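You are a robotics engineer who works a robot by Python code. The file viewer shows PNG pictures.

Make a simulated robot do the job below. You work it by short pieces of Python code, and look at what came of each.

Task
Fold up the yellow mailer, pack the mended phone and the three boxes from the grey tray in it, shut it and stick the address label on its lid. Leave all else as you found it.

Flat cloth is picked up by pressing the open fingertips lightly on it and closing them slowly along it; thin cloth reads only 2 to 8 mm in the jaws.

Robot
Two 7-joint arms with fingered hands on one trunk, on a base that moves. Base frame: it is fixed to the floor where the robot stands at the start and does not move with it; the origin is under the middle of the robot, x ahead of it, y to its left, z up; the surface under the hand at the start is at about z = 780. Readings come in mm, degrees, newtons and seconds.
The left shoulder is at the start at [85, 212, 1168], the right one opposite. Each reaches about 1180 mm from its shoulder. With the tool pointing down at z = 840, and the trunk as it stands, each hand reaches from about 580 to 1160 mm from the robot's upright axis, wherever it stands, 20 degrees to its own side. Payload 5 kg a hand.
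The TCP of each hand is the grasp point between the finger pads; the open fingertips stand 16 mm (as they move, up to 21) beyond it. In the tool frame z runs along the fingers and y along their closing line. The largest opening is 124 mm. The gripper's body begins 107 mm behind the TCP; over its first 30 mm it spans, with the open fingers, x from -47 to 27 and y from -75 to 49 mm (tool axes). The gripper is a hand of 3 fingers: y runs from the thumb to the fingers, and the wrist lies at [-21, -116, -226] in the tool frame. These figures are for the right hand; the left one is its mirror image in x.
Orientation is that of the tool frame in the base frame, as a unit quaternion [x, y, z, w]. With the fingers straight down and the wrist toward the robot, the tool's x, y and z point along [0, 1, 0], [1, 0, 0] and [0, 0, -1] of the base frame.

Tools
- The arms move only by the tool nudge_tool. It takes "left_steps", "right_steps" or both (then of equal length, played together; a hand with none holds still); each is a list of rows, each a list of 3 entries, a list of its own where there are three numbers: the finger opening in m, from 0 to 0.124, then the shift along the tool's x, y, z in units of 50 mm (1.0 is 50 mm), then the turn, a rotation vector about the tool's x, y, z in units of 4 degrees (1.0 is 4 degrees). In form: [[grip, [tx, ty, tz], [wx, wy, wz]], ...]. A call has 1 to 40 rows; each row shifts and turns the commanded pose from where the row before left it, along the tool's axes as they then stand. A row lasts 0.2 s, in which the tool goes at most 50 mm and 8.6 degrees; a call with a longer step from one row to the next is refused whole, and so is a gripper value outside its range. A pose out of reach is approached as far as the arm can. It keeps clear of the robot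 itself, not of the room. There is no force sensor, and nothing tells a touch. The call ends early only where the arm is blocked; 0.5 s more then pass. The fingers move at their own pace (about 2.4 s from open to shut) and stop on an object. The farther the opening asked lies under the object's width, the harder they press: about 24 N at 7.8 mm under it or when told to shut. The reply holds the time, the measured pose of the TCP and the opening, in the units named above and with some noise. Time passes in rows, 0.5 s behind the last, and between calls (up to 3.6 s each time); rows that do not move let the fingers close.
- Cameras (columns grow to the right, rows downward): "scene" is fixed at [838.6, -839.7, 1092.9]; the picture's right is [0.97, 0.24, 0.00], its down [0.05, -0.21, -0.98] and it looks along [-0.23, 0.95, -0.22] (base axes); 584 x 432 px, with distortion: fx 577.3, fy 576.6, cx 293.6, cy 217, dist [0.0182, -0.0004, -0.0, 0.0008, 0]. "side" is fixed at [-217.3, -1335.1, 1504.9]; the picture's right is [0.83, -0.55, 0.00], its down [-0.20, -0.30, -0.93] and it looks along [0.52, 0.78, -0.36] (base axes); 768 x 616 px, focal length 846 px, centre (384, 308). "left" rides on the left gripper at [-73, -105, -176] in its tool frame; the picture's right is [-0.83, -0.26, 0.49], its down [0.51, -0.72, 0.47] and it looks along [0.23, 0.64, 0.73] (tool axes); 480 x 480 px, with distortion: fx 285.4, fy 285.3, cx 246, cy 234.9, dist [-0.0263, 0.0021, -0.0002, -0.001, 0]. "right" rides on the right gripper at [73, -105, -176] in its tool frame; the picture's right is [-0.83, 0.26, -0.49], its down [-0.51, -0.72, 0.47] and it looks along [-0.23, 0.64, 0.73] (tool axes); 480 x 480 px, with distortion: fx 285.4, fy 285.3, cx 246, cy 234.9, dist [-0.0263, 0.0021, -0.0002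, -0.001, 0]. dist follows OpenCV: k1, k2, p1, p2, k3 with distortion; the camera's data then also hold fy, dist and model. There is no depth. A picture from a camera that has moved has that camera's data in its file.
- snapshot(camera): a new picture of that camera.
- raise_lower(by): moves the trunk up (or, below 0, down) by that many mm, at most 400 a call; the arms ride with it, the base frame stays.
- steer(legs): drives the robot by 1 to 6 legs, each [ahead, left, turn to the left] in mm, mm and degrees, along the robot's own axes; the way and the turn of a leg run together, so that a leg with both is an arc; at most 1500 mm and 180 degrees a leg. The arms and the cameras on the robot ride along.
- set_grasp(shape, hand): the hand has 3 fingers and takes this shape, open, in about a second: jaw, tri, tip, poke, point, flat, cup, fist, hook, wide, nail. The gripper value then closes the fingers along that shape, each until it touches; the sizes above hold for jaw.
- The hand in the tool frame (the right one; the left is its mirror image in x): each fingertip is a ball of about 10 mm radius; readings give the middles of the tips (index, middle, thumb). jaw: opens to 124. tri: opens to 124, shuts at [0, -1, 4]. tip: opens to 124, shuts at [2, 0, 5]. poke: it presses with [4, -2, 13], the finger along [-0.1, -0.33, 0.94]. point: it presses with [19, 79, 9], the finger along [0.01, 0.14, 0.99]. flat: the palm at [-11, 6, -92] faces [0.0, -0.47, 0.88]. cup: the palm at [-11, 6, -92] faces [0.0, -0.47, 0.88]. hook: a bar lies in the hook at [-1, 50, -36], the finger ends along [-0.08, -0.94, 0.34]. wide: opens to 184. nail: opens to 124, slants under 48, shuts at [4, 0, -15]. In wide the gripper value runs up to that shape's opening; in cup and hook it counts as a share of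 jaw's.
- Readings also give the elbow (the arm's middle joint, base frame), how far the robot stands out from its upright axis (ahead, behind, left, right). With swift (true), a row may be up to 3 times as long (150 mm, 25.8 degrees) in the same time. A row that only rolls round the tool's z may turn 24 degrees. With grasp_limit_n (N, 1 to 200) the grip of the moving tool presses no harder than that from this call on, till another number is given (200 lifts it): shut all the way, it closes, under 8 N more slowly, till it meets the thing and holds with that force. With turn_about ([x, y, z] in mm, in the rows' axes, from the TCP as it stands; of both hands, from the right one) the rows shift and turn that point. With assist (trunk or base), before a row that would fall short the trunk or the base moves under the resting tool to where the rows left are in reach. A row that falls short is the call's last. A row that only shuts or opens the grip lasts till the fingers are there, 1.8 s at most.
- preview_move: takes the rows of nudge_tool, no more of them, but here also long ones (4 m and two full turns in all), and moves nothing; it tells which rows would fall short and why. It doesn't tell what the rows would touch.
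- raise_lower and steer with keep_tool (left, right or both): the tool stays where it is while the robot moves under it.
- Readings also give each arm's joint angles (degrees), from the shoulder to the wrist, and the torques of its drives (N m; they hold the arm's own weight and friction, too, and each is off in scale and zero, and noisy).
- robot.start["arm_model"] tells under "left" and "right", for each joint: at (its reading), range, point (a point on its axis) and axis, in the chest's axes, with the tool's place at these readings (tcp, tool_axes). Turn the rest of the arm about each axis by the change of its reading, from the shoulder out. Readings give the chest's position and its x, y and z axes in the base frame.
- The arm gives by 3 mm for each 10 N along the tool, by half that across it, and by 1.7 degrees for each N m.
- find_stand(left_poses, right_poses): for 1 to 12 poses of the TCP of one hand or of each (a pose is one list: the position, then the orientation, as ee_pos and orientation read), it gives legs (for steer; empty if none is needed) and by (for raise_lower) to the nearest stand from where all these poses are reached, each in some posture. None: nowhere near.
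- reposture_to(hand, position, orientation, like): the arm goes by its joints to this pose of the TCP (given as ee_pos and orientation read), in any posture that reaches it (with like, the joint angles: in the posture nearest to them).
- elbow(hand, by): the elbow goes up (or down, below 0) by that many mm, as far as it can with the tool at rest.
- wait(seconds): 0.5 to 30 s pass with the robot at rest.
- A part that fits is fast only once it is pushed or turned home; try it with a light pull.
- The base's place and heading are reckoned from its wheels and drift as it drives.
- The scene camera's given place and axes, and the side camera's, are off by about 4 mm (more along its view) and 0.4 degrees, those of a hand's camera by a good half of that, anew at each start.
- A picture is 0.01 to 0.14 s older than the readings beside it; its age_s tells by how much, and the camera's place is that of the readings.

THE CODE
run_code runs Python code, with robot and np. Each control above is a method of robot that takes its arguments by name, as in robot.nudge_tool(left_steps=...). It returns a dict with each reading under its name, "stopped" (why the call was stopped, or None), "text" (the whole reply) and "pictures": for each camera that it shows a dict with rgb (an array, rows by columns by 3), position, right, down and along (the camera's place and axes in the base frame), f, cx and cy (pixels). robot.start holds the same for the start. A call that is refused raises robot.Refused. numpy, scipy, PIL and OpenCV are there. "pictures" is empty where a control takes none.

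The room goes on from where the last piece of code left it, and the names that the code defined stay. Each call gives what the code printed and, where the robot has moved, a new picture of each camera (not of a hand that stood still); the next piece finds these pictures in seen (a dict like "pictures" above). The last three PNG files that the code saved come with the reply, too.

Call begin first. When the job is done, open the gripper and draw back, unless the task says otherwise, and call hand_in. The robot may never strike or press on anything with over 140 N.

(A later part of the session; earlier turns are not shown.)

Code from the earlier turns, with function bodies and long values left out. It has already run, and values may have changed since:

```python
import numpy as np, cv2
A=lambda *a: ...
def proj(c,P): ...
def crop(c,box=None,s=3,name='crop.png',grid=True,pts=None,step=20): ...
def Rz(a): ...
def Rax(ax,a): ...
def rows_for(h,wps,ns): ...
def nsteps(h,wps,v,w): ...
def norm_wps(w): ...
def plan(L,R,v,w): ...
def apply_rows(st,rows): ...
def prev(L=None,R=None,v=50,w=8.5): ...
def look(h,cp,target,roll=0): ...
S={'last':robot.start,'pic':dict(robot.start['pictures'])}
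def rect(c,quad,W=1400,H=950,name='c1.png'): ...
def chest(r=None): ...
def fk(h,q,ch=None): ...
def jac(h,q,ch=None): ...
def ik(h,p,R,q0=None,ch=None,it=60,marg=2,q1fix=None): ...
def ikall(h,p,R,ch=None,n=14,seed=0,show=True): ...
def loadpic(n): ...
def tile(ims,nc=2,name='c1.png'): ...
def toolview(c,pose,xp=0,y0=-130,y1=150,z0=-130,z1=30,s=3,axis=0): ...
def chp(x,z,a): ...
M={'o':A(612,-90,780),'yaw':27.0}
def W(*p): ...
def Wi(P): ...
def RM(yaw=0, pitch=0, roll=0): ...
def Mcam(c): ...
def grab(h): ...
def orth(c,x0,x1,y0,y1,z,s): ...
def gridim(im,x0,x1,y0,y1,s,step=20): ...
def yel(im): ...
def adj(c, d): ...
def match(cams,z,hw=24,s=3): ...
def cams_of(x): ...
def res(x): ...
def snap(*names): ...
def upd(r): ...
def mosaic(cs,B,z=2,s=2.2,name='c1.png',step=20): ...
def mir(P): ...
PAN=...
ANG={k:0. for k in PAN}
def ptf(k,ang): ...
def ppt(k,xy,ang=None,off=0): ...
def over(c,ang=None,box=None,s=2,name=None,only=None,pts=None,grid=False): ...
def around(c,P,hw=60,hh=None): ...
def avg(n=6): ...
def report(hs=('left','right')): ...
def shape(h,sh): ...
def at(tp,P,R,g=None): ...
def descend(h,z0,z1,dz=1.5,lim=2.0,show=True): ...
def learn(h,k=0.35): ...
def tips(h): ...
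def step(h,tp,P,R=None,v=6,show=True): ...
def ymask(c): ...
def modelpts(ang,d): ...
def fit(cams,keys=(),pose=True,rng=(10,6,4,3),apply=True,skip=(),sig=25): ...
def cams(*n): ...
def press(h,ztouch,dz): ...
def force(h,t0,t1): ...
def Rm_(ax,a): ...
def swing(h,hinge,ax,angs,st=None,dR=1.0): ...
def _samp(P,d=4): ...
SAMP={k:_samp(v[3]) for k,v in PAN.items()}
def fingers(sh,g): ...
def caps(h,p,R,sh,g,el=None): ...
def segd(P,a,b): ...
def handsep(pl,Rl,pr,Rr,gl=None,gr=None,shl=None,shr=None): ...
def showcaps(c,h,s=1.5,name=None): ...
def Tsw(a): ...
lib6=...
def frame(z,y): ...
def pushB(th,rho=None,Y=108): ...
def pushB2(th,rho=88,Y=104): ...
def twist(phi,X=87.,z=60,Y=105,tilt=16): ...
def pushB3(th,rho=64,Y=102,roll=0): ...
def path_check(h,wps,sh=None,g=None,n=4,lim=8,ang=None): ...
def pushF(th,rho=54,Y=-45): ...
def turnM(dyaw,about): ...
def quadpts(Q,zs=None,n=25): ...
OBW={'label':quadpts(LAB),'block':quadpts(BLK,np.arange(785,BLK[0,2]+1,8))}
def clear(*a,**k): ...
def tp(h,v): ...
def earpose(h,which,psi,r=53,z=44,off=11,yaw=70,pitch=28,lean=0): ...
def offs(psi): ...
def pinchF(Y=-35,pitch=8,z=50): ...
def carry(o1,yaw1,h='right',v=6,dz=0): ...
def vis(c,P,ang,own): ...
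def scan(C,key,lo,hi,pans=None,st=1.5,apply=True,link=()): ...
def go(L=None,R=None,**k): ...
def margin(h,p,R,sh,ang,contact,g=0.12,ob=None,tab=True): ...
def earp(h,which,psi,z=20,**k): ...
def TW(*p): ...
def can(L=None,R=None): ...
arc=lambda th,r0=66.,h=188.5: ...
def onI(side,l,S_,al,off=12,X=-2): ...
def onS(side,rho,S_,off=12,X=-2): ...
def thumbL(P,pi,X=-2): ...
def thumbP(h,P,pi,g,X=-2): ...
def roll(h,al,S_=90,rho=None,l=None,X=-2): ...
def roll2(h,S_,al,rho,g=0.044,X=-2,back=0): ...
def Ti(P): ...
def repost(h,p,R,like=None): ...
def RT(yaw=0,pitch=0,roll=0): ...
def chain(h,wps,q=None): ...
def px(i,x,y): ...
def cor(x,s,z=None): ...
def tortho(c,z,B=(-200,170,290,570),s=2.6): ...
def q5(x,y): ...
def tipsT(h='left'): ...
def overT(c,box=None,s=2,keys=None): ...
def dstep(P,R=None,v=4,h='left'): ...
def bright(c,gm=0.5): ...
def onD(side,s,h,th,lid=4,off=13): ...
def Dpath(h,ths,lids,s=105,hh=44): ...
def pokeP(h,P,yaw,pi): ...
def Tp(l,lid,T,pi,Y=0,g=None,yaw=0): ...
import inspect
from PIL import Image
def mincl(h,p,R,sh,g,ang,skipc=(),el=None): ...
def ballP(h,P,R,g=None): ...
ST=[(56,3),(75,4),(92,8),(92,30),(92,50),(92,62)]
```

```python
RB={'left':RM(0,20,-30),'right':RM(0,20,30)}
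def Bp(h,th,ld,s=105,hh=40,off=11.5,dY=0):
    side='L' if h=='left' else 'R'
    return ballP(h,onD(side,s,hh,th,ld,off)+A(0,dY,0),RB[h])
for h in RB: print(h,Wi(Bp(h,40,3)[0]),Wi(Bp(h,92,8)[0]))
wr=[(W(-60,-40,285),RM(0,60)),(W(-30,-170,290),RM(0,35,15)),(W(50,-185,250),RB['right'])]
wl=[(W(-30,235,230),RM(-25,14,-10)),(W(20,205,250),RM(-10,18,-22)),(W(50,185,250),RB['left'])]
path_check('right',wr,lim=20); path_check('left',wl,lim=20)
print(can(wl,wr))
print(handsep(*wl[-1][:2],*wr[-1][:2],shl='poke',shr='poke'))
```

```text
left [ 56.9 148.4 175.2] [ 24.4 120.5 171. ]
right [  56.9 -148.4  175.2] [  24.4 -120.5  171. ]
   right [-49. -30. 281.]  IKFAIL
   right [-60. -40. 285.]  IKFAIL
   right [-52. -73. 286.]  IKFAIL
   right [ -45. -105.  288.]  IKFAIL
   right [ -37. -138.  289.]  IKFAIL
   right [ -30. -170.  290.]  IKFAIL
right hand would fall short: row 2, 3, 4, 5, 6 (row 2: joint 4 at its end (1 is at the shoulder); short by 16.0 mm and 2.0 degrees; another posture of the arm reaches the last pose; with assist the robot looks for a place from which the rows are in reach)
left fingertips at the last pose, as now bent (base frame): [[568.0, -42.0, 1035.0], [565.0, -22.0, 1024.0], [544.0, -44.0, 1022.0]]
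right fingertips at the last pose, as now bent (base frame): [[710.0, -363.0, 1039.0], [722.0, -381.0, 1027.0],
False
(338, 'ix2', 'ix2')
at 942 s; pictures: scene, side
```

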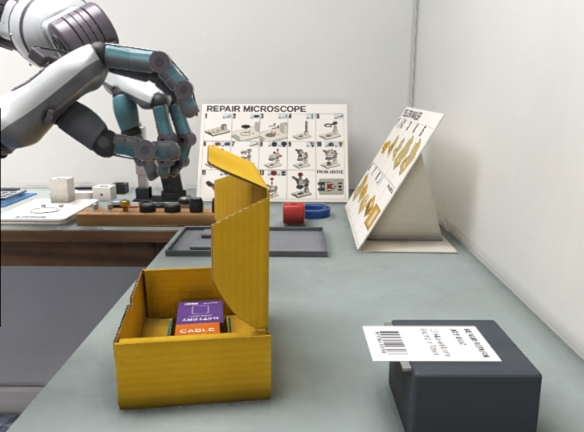

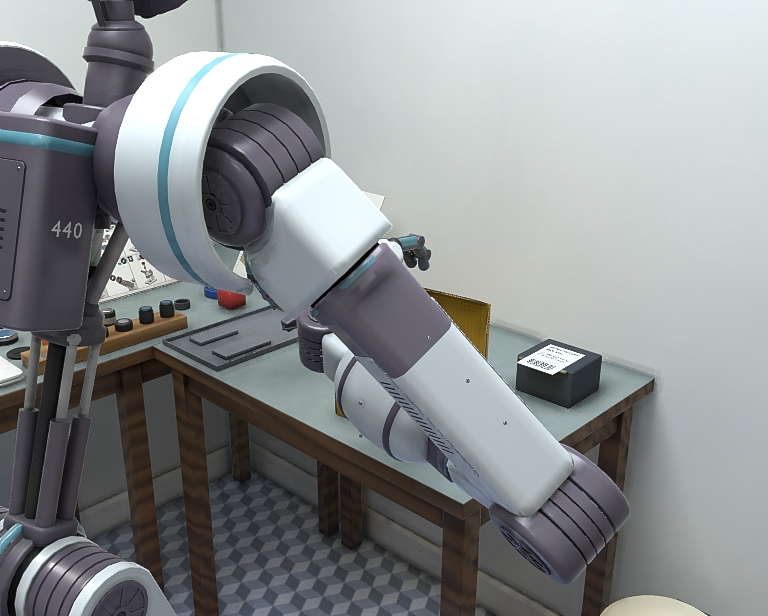

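```python
wr=[(W(-12,-70,285),RM(0,62)),(W(25,-170,285),RM(0,42,15)),(W(55,-185,255),RB['right'])]
wl=[(W(-30,235,230),RM(-25,14,-10)),(W(20,205,250),RM(-10,18,-22)),(W(55,185,255),RB['left'])]
path_check('right',wr,lim=20); path_check('left',wl,lim=20)
if can(wl,wr):
    go(L=wl,R=wr,v=25,w=5)
    shape('left','poke'); shape('right','poke')
    print(S['left'][2],S['right'][2])
    C=cams(); print(fit(C,['lid','T','DL','DR'],skip=('sL','IL','sR','IR')))
    tile([over(c,s=1.4) for c in C],2,'c1.png')
```

```text
right [ -3. -95. 285.]  IKFAIL
   right [   6. -120.  285.]  IKFAIL
left p [ 55.3 185.5 255.7] err [0.3 0.5 0.7] rot [-0.   0.2 -0.2] g 6.8 tips [[67.0, 176.0, 260.0], [72.0, 196.0, 250.0], [43.0, 183.0, 248.0]] elb [-367.  685.  384.] q [ 71.  57. -69. 126.  22. -44.  85.]
right p [  56.  -184.8  255. ] err [1.  0.2 0. ] rot [-0.   0.5  0.2] g 30.7 tips [[79.0, -175.0, 263.0], [84.0, -195.0, 252.0], [33.0, -183.0, 243.0]] elb [-434. -608.  494.] q [ 41.  85. -43. 127.  24. -24.  89.]
0.124 0.124
fit d [ 0.6  0.9 -0.9] {'lid': (2.0, 99), 'T': (67.3, 69), 'DL': (58.6, 21), 'DR': (68.5, 36)} n 503 inl 0.77
[ 0.6  0.9 -0.9  2.  67.3 58.6 68.5]
at 949 s; pictures: scene, right, left, side, c1.png
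```

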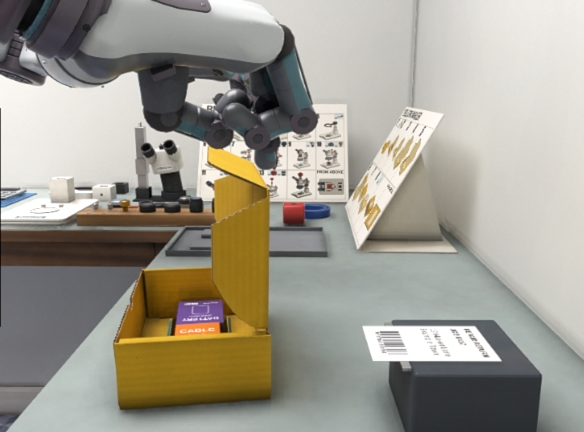

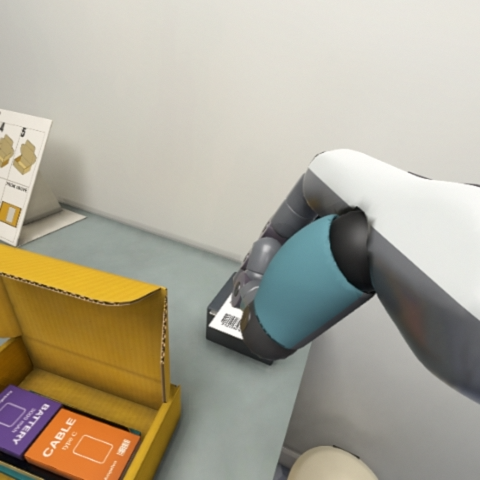

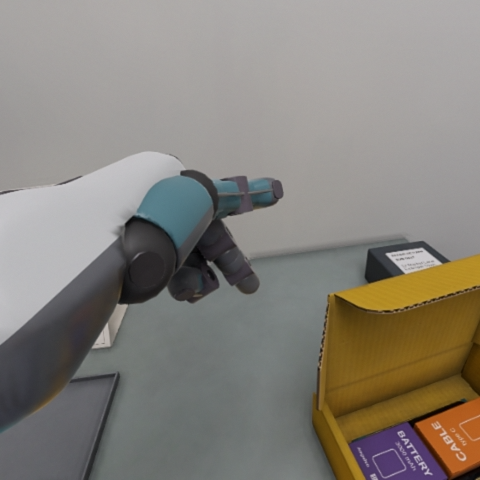

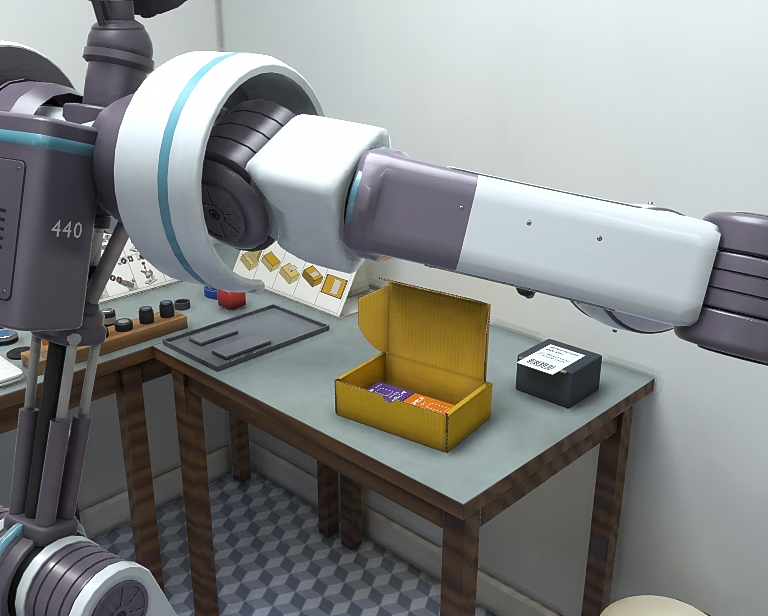

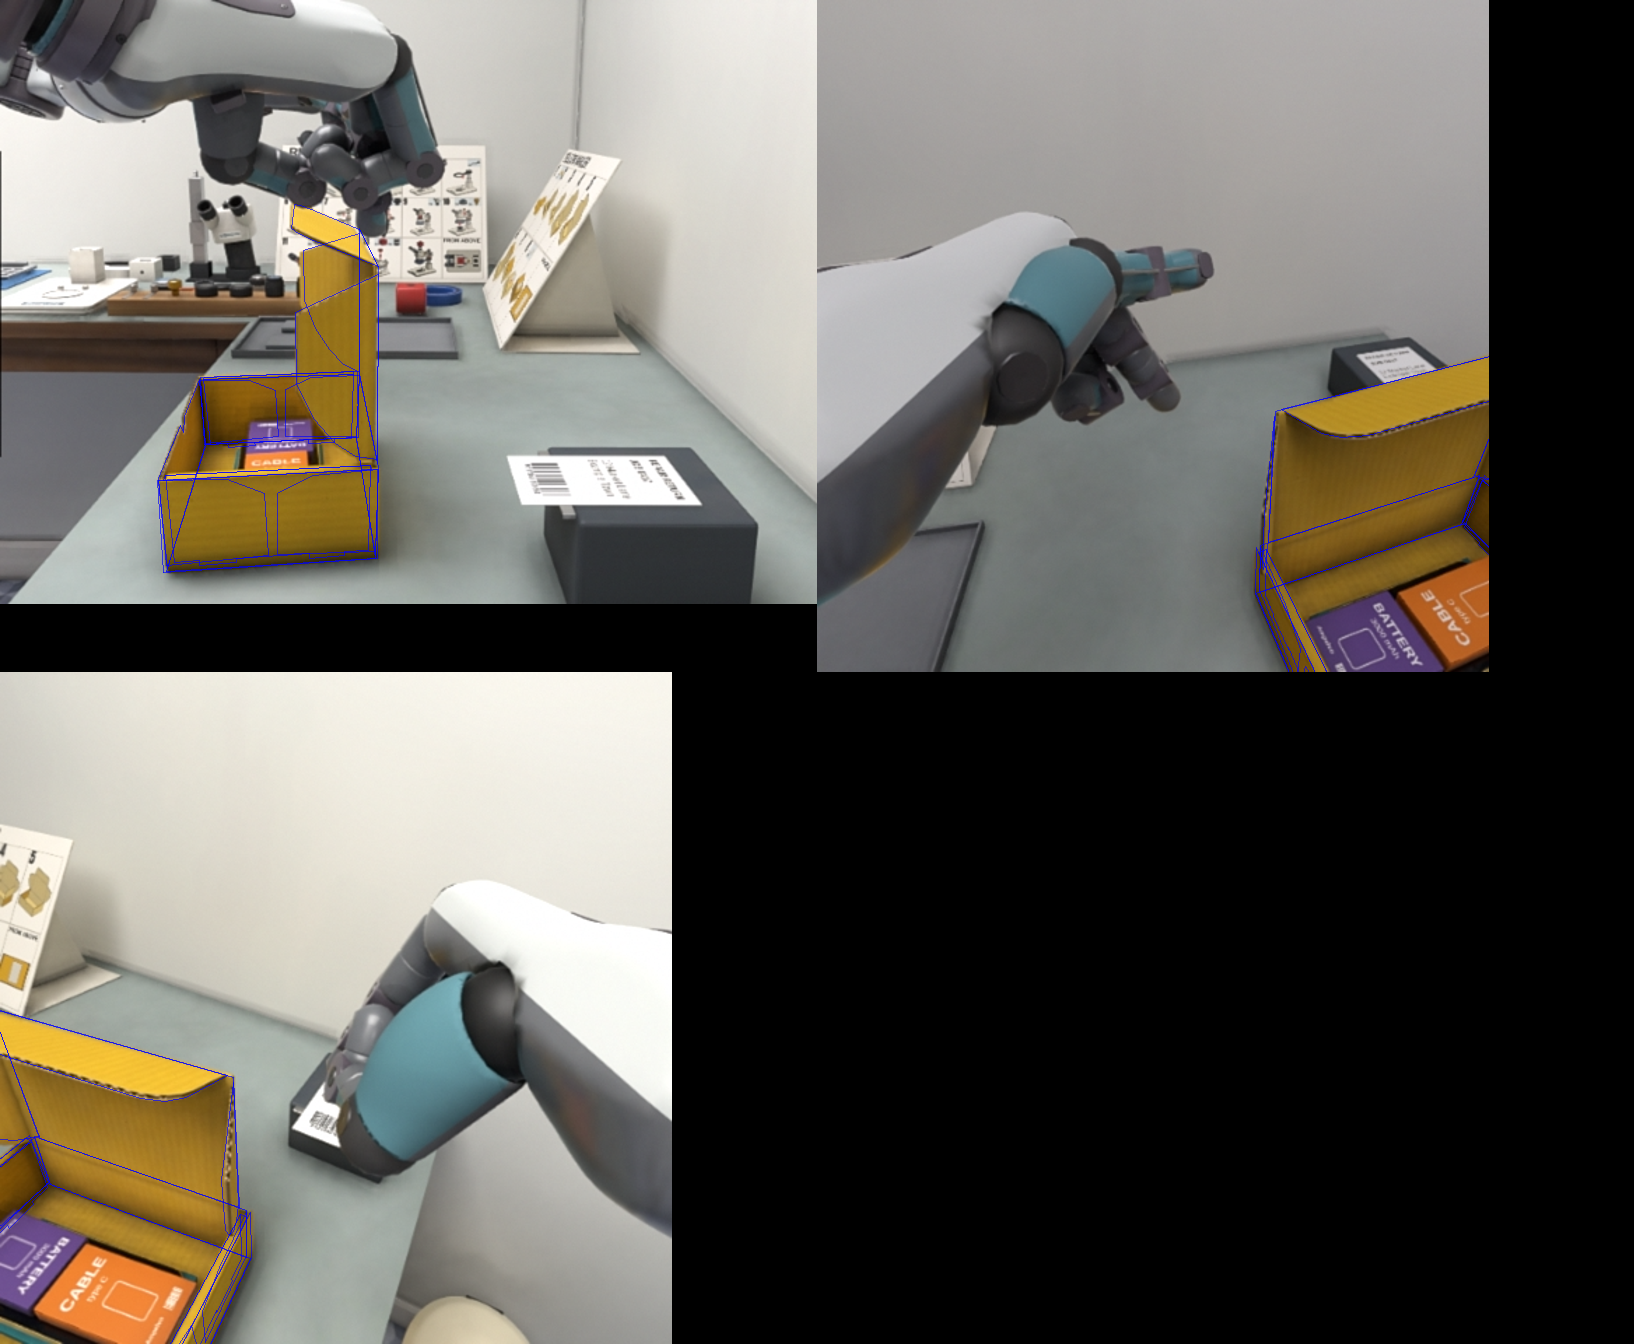

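```python
r=upd(robot.wait(seconds=1.0))
print(S['last']['left_fingertips'],S['last']['right_fingertips'],S['last']['left_shape'],S['last']['left_grip_width'],S['last']['right_grip_width'])
report()
c=snap('left'); crop(c,None,1.5,'c1.png',False)
```

```text
[[-1.6, 13.9, 6.9], [13.1, -3.8, -56.8], [-51.8, 45.4, -36.5]] [[4.6, 1.5, 3.4], [-13.1, -3.5, -56.7], [7.8, -3.1, -50.3]] poke 0.0 0.1
left p [ 51.8 185.5 255.7] err [0.3 0.5 0.7] rot [-0.   0.1 -0.2] g 0.0 tips [[67.0, 181.0, 256.0], [33.0, 225.0, 294.0], [75.0, 159.0, 325.0]] elb [-377.  677.  382.] q [ 71.  57. -69. 126.  22. -44.  85.]
right p [  58.1 -184.8  255.3] err [0.8 0.2 0.3] rot [-0.2  0.2  0.3] g 0.1 tips [[60.0, -179.0, 255.0], [41.0, -225.0, 294.0], [39.0, -203.0, 299.0]] elb [-426. -615.  494.] q [ 41.  85. -43. 127.  24. -24.  89.]
at 950 s; pictures: scene, side, c1.png
```

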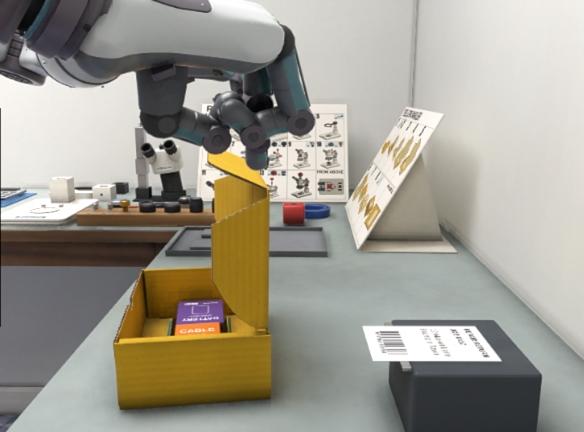

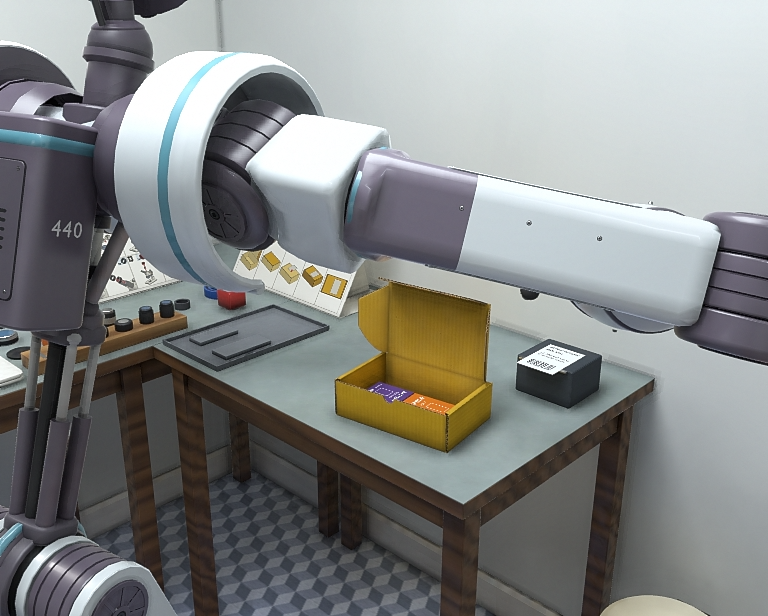

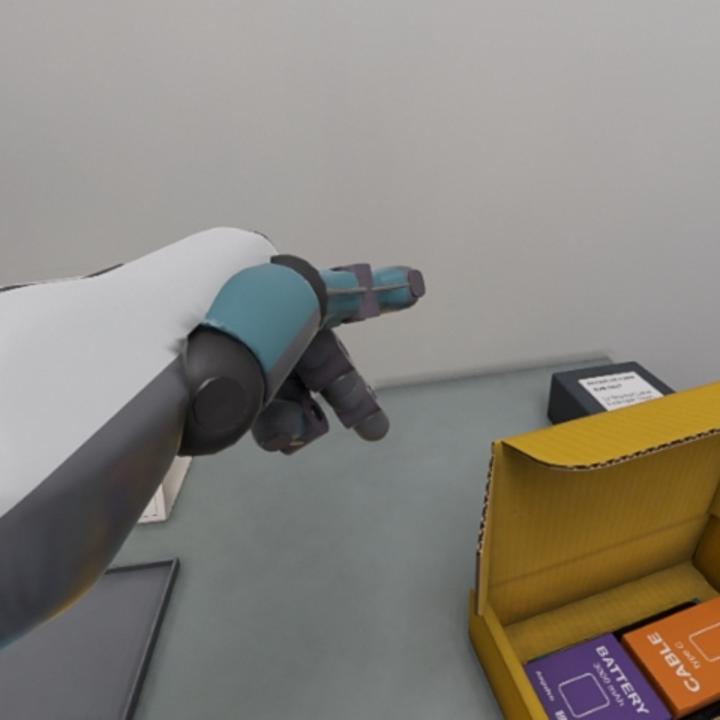

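```python
upd(robot.wait(seconds=1.5)); print(S['last']['left_fingertips'])
go(L=(W(55,215,270),),quiet=True)
shape('left','jaw'); upd(robot.wait(seconds=1.5)); print(S['last']['left_fingertips'])
shape('left','poke'); print(S['last']['left_fingertips']); upd(robot.wait(seconds=1.5)); print(S['last']['left_fingertips'])
c=snap('left'); crop(c,None,1.5,'c1.png',False)
```

```text
[[-1.6, 13.9, 6.9], [13.1, -3.8, -56.8], [-51.3, 44.6, -37.4]]
[[-8.0, 70.3, 4.1], [15.7, 70.8, 5.2], [-57.4, 48.9, -44.0]]
[[-3.0, 9.0, 5.9], [12.8, -3.9, -54.3], [-15.0, -1.5, -45.3]]
[[-4.8, 0.6, 3.7], [13.2, -3.9, -56.7], [-8.0, -5.5, -50.0]]
at 958 s; pictures: scene, left, side, c1.png
```

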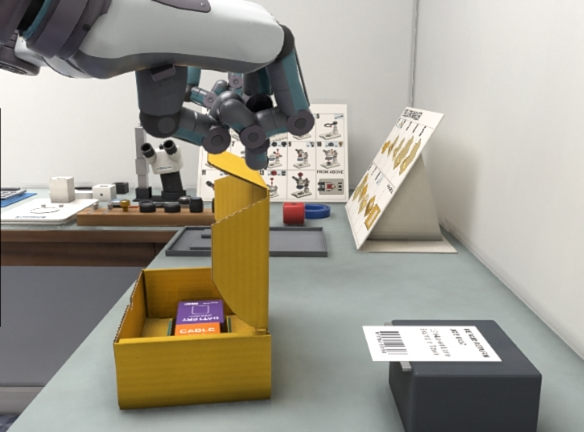

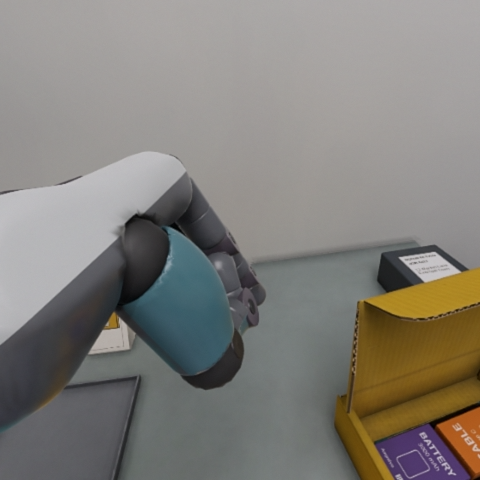

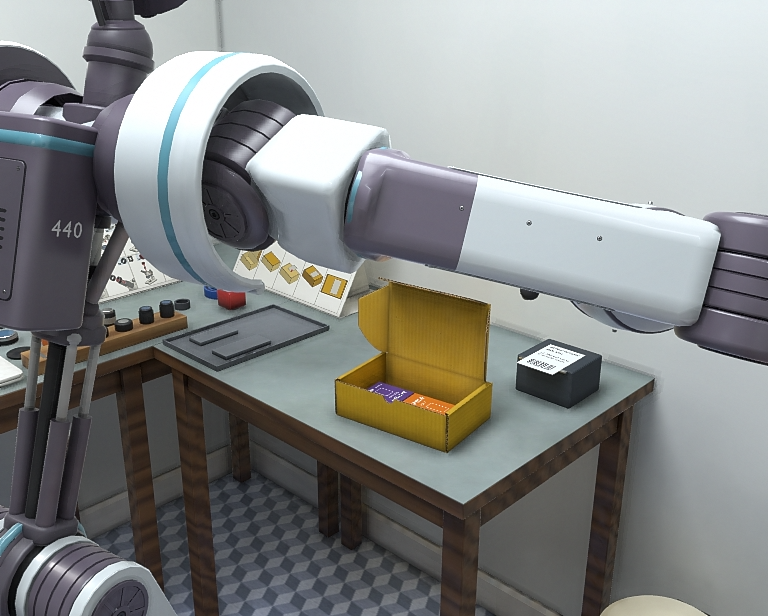

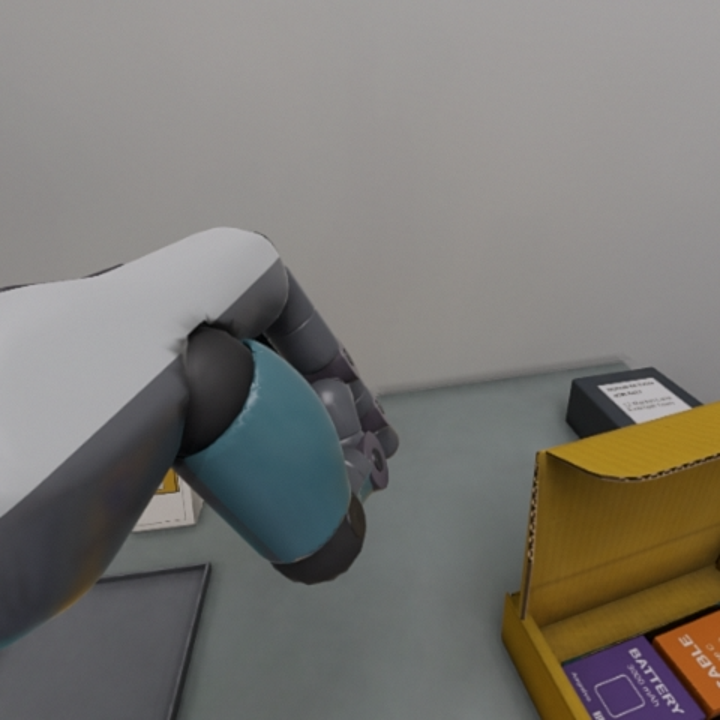

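```python
ANG.update(T=65,DL=57,DR=66)
def ballP(h,P,R,g=None):
    sg=1 if h=='left' else -1
    return at(A(-4.6*sg,1.2,3.6),P,R,g)
pre={h:[(Bp(h,40,2)[0]+A(0,0,45)+Rz(M['yaw'])@A(0,(12 if h=='left' else -12),0),RB[h]),Bp(h,40,2)] for h in RB}
for h in RB: path_check(h,pre[h],lim=6)
go(L=pre['left'],R=pre['right'],v=20)
TQ0={h:A(S['last'][h+'_joint torques']) for h in RB}
go(L=[Bp('left',t,l) for t,l in ((55,2),(68,2.5),(80,4))],R=[Bp('right',t,l) for t,l in ((63,2),(74,2.5),(84,4))],v=5)
for h in RB: print(h,force(h,TQ0[h],A(S['last'][h+'_joint torques'])),S['last'][h+'_fingertips'][0],tips(h)[0])
C=cams(); ANG.update(DL=80,DR=84,lid=4); fit(C,['lid','T','DL','DR'],skip=('sL','IL','sR','IR'))
tile([over(c,s=1.4) for c in C],2,'c1.png')
```

```text
left p [ 59.3 146.7 175.6] err [-0.2 -1.6  0.2] rot [-0.1  0.2 -0.2] g 0.0 tips [[60.0, 141.0, 175.0], [41.0, 186.0, 214.0], [38.0, 165.0, 218.0]] elb [-366.  644.  323.] q [ 63.  50. -70. 121.  12. -42.  87.]
right p [  58.8 -148.9  175.2] err [-0.9 -0.5 -0.2] rot [-0.1  0.3  0.3] g 0.1 tips [[60.0, -143.0, 175.0], [42.0, -189.0, 214.0], [40.0, -168.0, 219.0]] elb [-405. -595.  416.] q [ 36.  75. -44. 124.  12. -26.  92.]
left p [ 35.8 129.6 172.7] err [ 0.5  1.1 -1.6] rot [ 0.1  0.1 -0.3] g 0.0 tips [[38.0, 124.0, 172.0], [17.0, 169.0, 211.0], [16.0, 147.0, 216.0]] elb [-368.  637.  309.] q [ 62.  49. -70. 124.   9. -46.  88.]
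right p [  34.5 -125.9  174.5] err [ 0.2 -0.   0.3] rot [-0.3  0.3  0.2] g 0.1 tips [[35.0, -119.0, 175.0], [18.0, -166.0, 214.0], [14.0, -143.0, 217.0]] elb [-411. -594.  406.] q [ 34.  74. -43. 128.   8. -30.  94.]
left [ 3.6 -0.6 -2.1] [-3.6, 1.9, 4.0] [ 38.2 124.5 171.8]
right [-1.5 -4.   1.2] [5.6, 0.8, 3.5] [  35.2 -119.3  174.5]
fit d [-0.5 -0.1  0.5] {'lid': (5.1, 91), 'T': (59.4, 120), 'DL': (91.7, 11), 'DR': (88.4, 16)} n 626 inl 0.68
at 963 s; pictures: scene, right, left, side, c1.png
```

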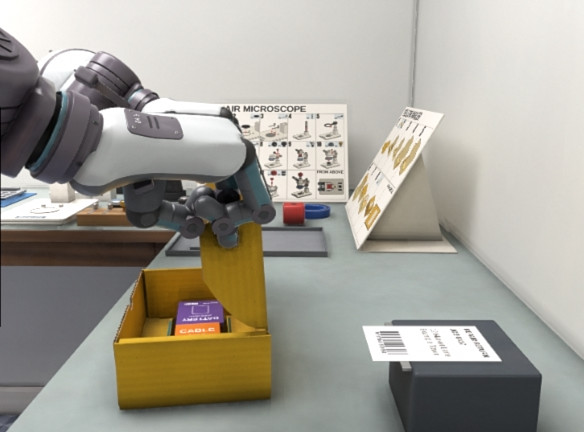

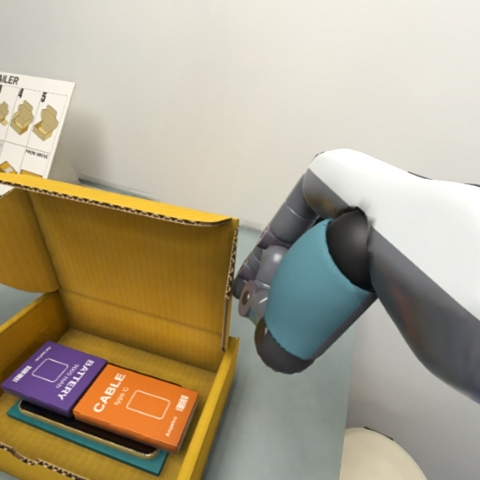

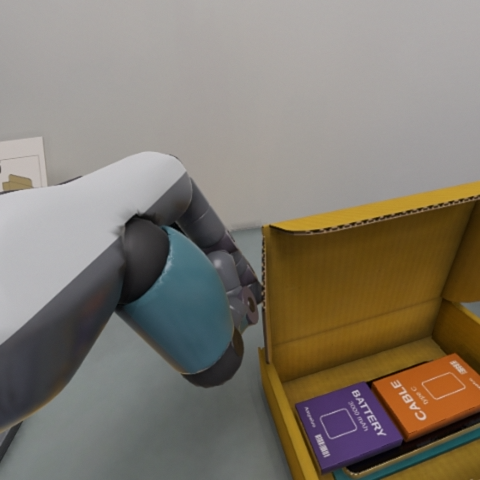

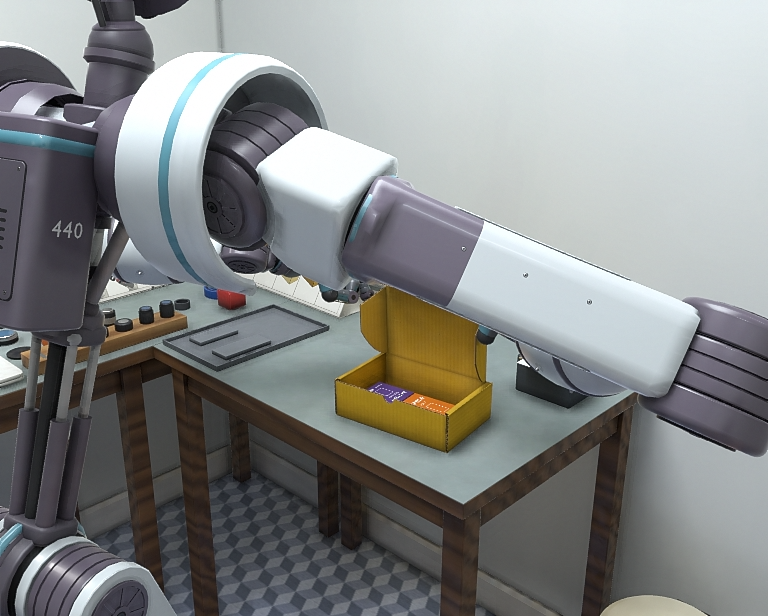

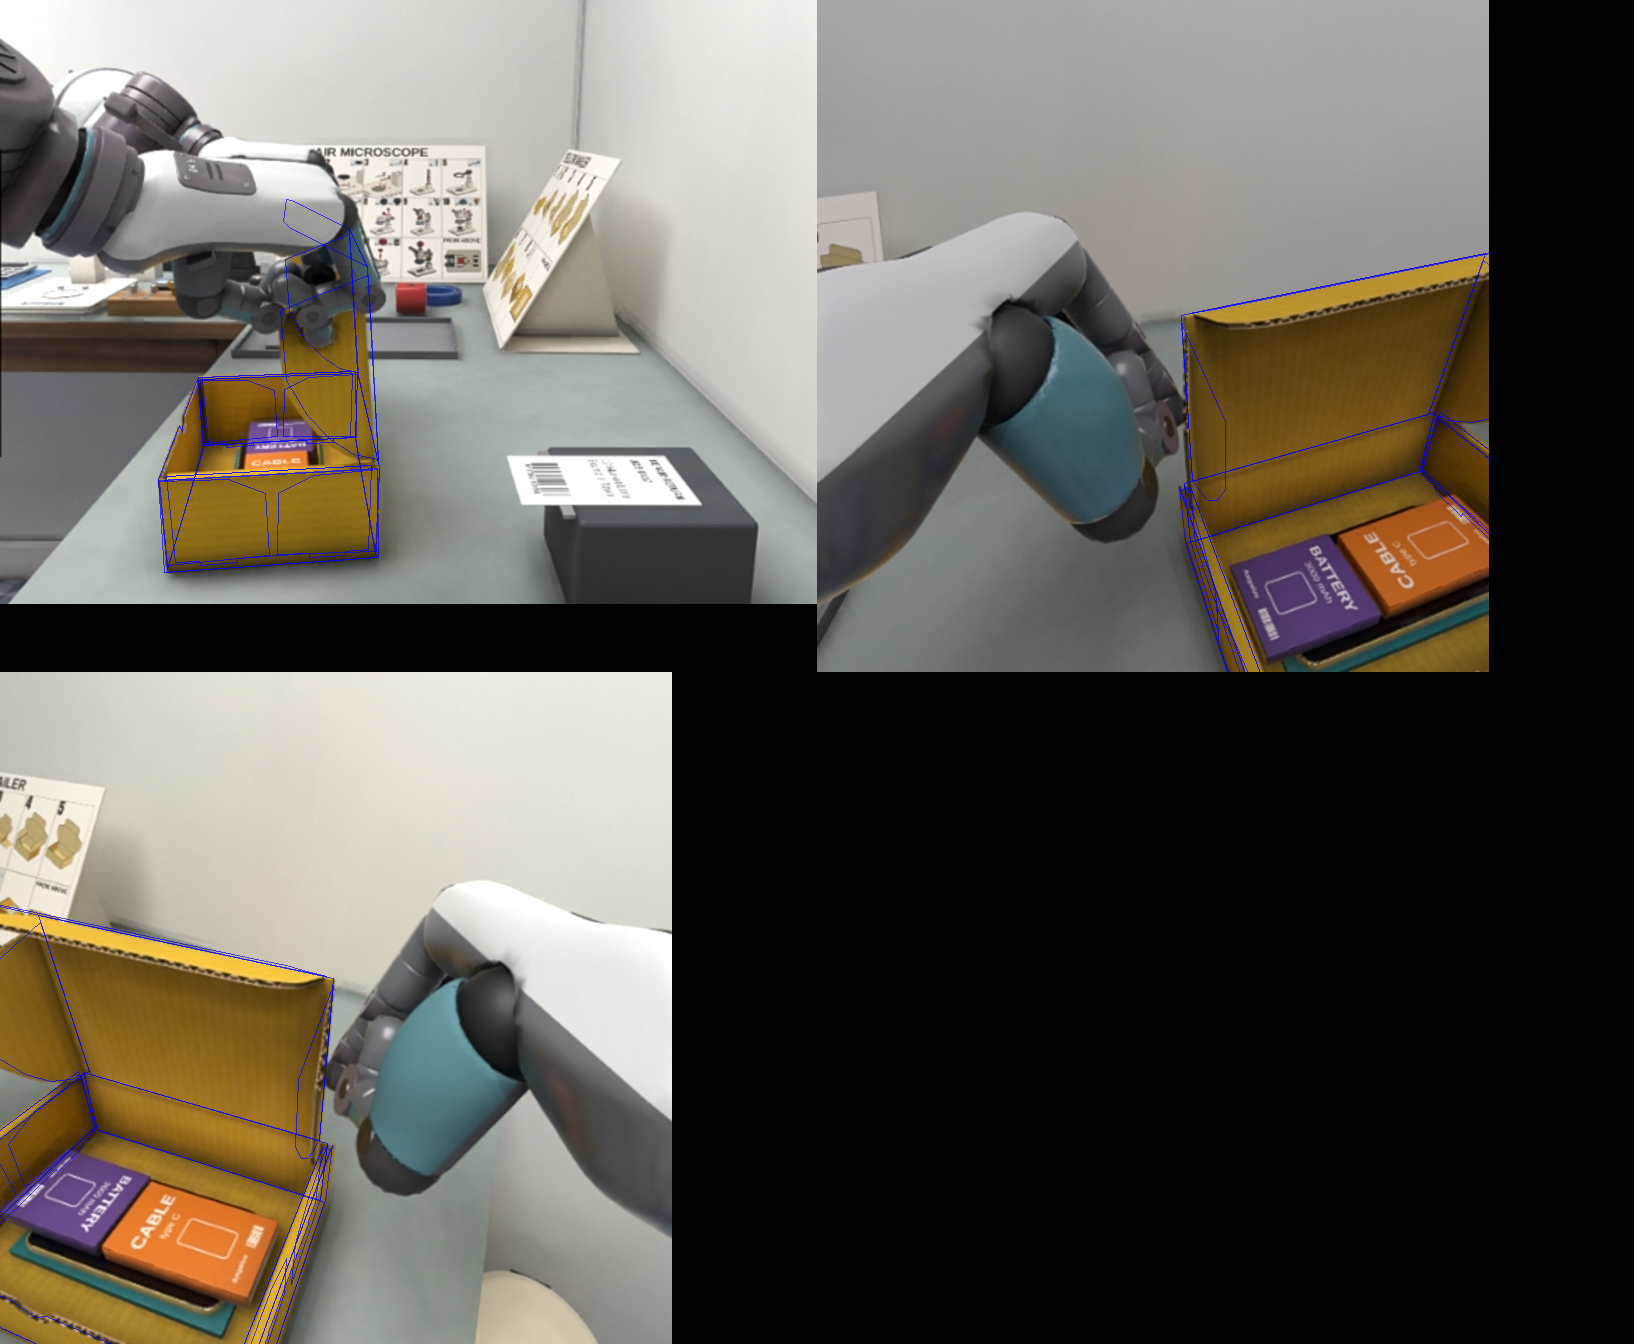

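```python
from PIL import ImageDraw
def dview(C,ths=(70,80,90),s=4,name='c1.png',lid=None):
    ims=[]
    for c,side in ((C[1],'L'),(C[2],'R')):
        k='D'+side; a=dict(ANG)
        if lid is not None: a['lid']=lid
        P=proj(c,np.array([W(p) for p in ppt(k,np.array(PAN[k][3],float),dict(a,**{k:85}))]))
        cx,cy=P.mean(0); box=(int(cx-75),int(cy-105),int(cx+75),int(cy+105))
        im=Image.fromarray(np.clip(c['rgb']*1.5,0,255).astype('uint8')).crop(box).resize((150*s,210*s),Image.BICUBIC); d=ImageDraw.Draw(im)
        for th,col in zip(ths,((255,0,0),(0,255,0),(0,80,255),(255,0,255))):
            Q=(proj(c,np.array([W(p) for p in ppt(k,np.array(PAN[k][3],float),dict(a,**{k:th}))]))+.5-A(box[:2]))*s
            for q in Q: d.ellipse([q[0]-2,q[1]-2,q[0]+2,q[1]+2],fill=col)
        ims.append(im)
    tile(ims,2,name)
dview(C)
```

```text
at 963 s; pictures: c1.png
```

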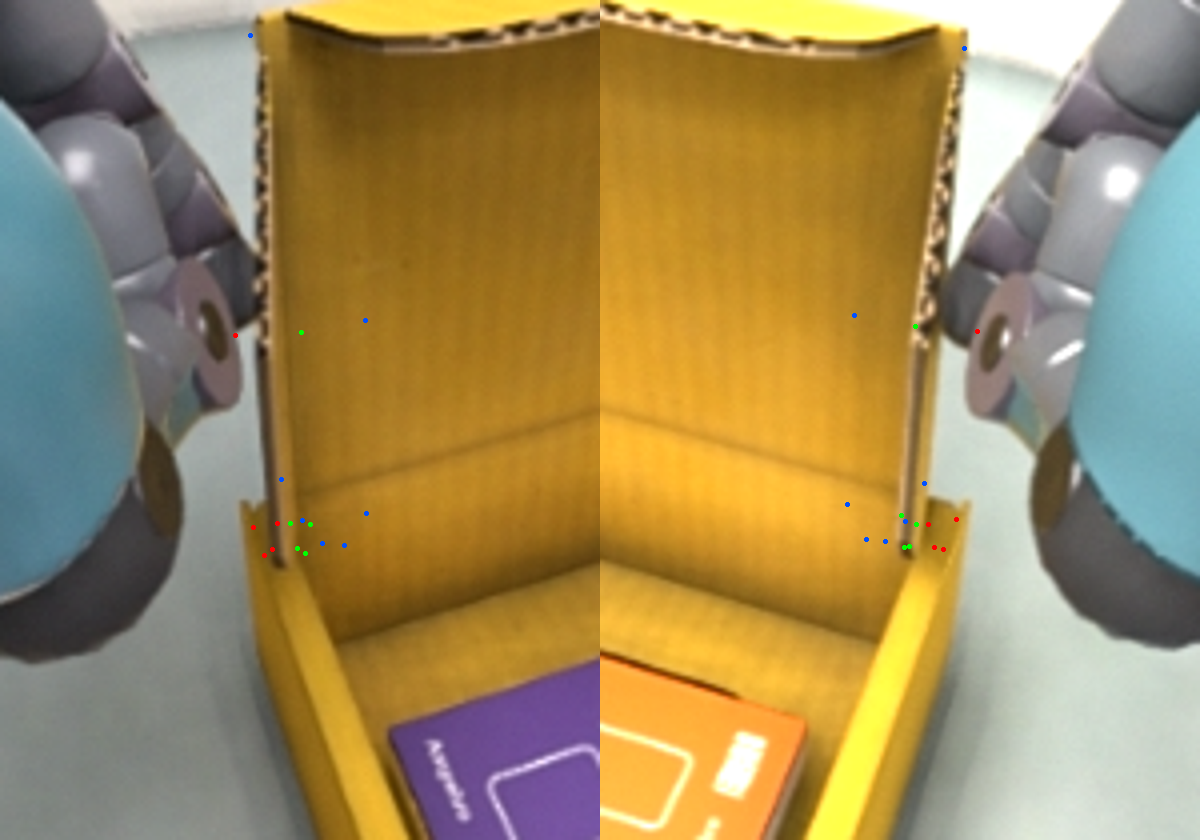

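```python
ANG.update(DL=74,DR=80,T=63,lid=5)
go(L=[Bp('left',t,l,off=o) for t,l,o in ((84,6,10),(91,8,8))],R=[Bp('right',t,l,off=o) for t,l,o in ((87,6,9.5),(91,8,7.5))],v=4,quiet=True)
for h in RB: print(h,force(h,TQ0[h],A(S['last'][h+'_joint torques'])),S['last'][h+'_fingertips'][0],tips(h)[0])
C=cams(); ANG.update(DL=90,DR=90,lid=8); fit(C,['lid'],skip=('sL','IL','sR','IR','DL','DR','T'))
dview(C,(80,90,100))
```

```text
left [0.9 5.1 0.4] [-4.8, 0.7, 3.9] [ 26.2 113.  169.8]
right [-1.4 -5.2  1.7] [4.8, -1.1, 2.9] [  24.4 -111.9  170.8]
fit d [-1.6  0.7  0.6] {'lid': (11.0, 96)} n 424 inl 0.72
at 964 s; pictures: scene, right, left, side, c1.png
```

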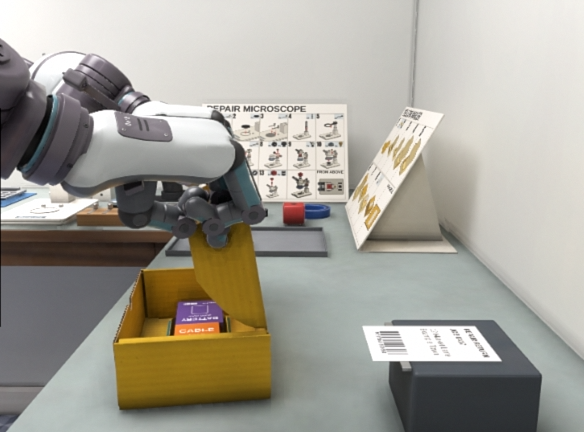

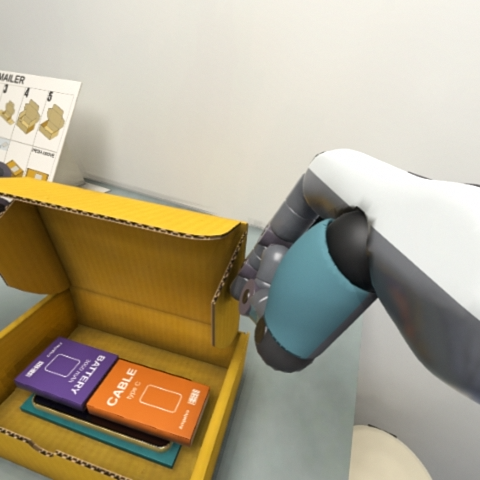

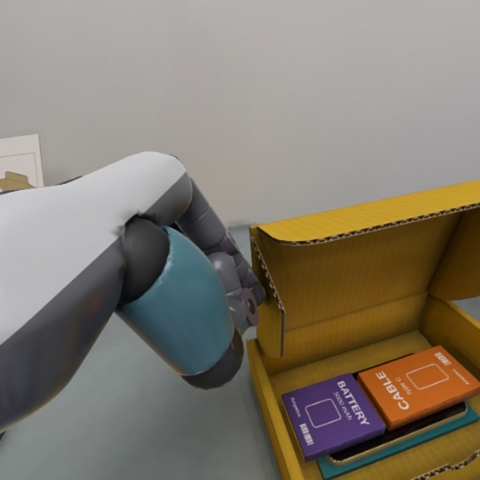

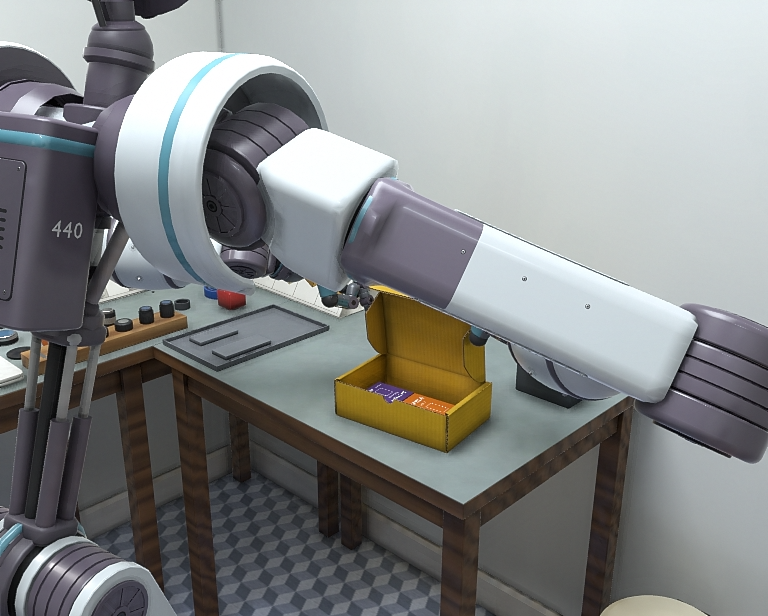

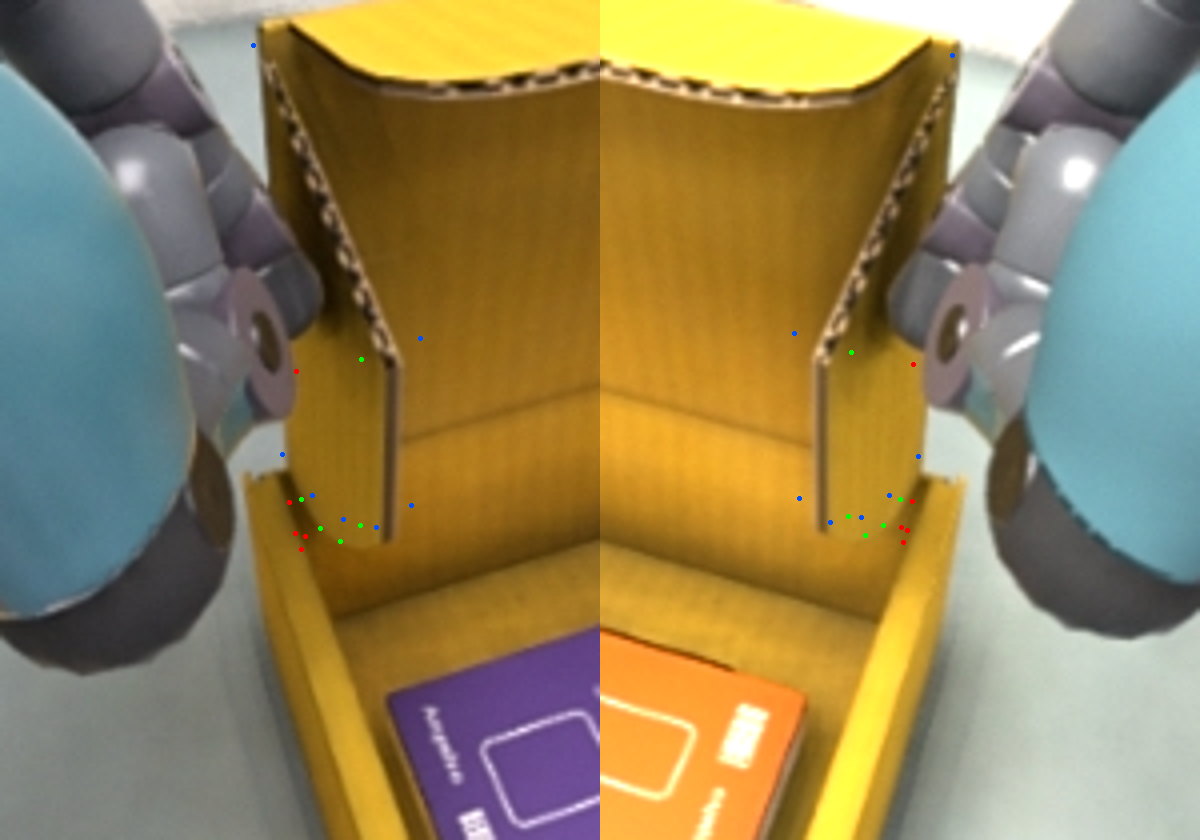

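```python
def hingeP(): return ppt('lid',(143.,0.),ANG)
print(hingeP(),M)
def swingL(h,dl,n=None,dY=0,turn=0.0):
    p,R,g=S[h]; sg=1 if h=='left' else -1; tp_=A(-4.6*sg,1.2,3.6); b=Wi(p+R@tp_); H=hingeP(); n=n or max(2,int(abs(dl)/4)); o=[]
    for t in np.linspace(0,1,n+1)[1:]:
        Q=Rax([0,1,0],-dl*t); bb=A(H[0],0,H[2])+Q@(b-A(H[0],0,H[2]))+A(0,dY*t,0)
        Rw=Rz(M['yaw'])@Rax([0,1,0],-dl*t*turn)@Rz(-M['yaw'])@R
        o.append(at(tp_,bb,Rw,None))
    return o
wl=swingL('left',18); wr=swingL('right',18)
print([Wi(w[0]).round(0) for w in wl],[Wi(w[0]).round(0) for w in wr])
go(L=wl,R=wr,v=4,quiet=True)
for h in RB: print(h,force(h,TQ0[h],A(S['last'][h+'_joint torques'])),S['last'][h+'_fingertips'][0],tips(h)[0])
C=cams(); ANG.update(DL=93,DR=93,lid=29); fit(C,['lid'],skip=('sL','IL','sR','IR','DL','DR','T'))
dview(C,(80,90,100))
over(C[0],s=2,box=(80,120,400,432)).save('c2.png')
```

```text
[77.   0.  69.9] {'o': array([ 574.3, -227.9,  780. ]), 'yaw': np.float64(22.183872357929975)}
[array([ 21., 117., 167.]), array([ 13., 117., 162.]), array([  6., 117., 157.]), array([ -0., 117., 151.])] [array([  18., -118.,  167.]), array([  11., -118.,  162.]), array([   4., -118.,  157.]), array([  -3., -118.,  151.])]
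left [ 7.  -3.1 -1.6] [-3.8, 1.3, 4.3] [  0.9 110.4 151.5]
right [ 2.8 -1.3  1.3] [3.8, 3.8, 4.5] [   1.9 -112.6  150.8]
fit d [-0.1 -1.8  0.1] {'lid': (30.1, 8)} n 438 inl 0.71
at 967 s; pictures: scene, right, left, side, c1.png, c2.png
```

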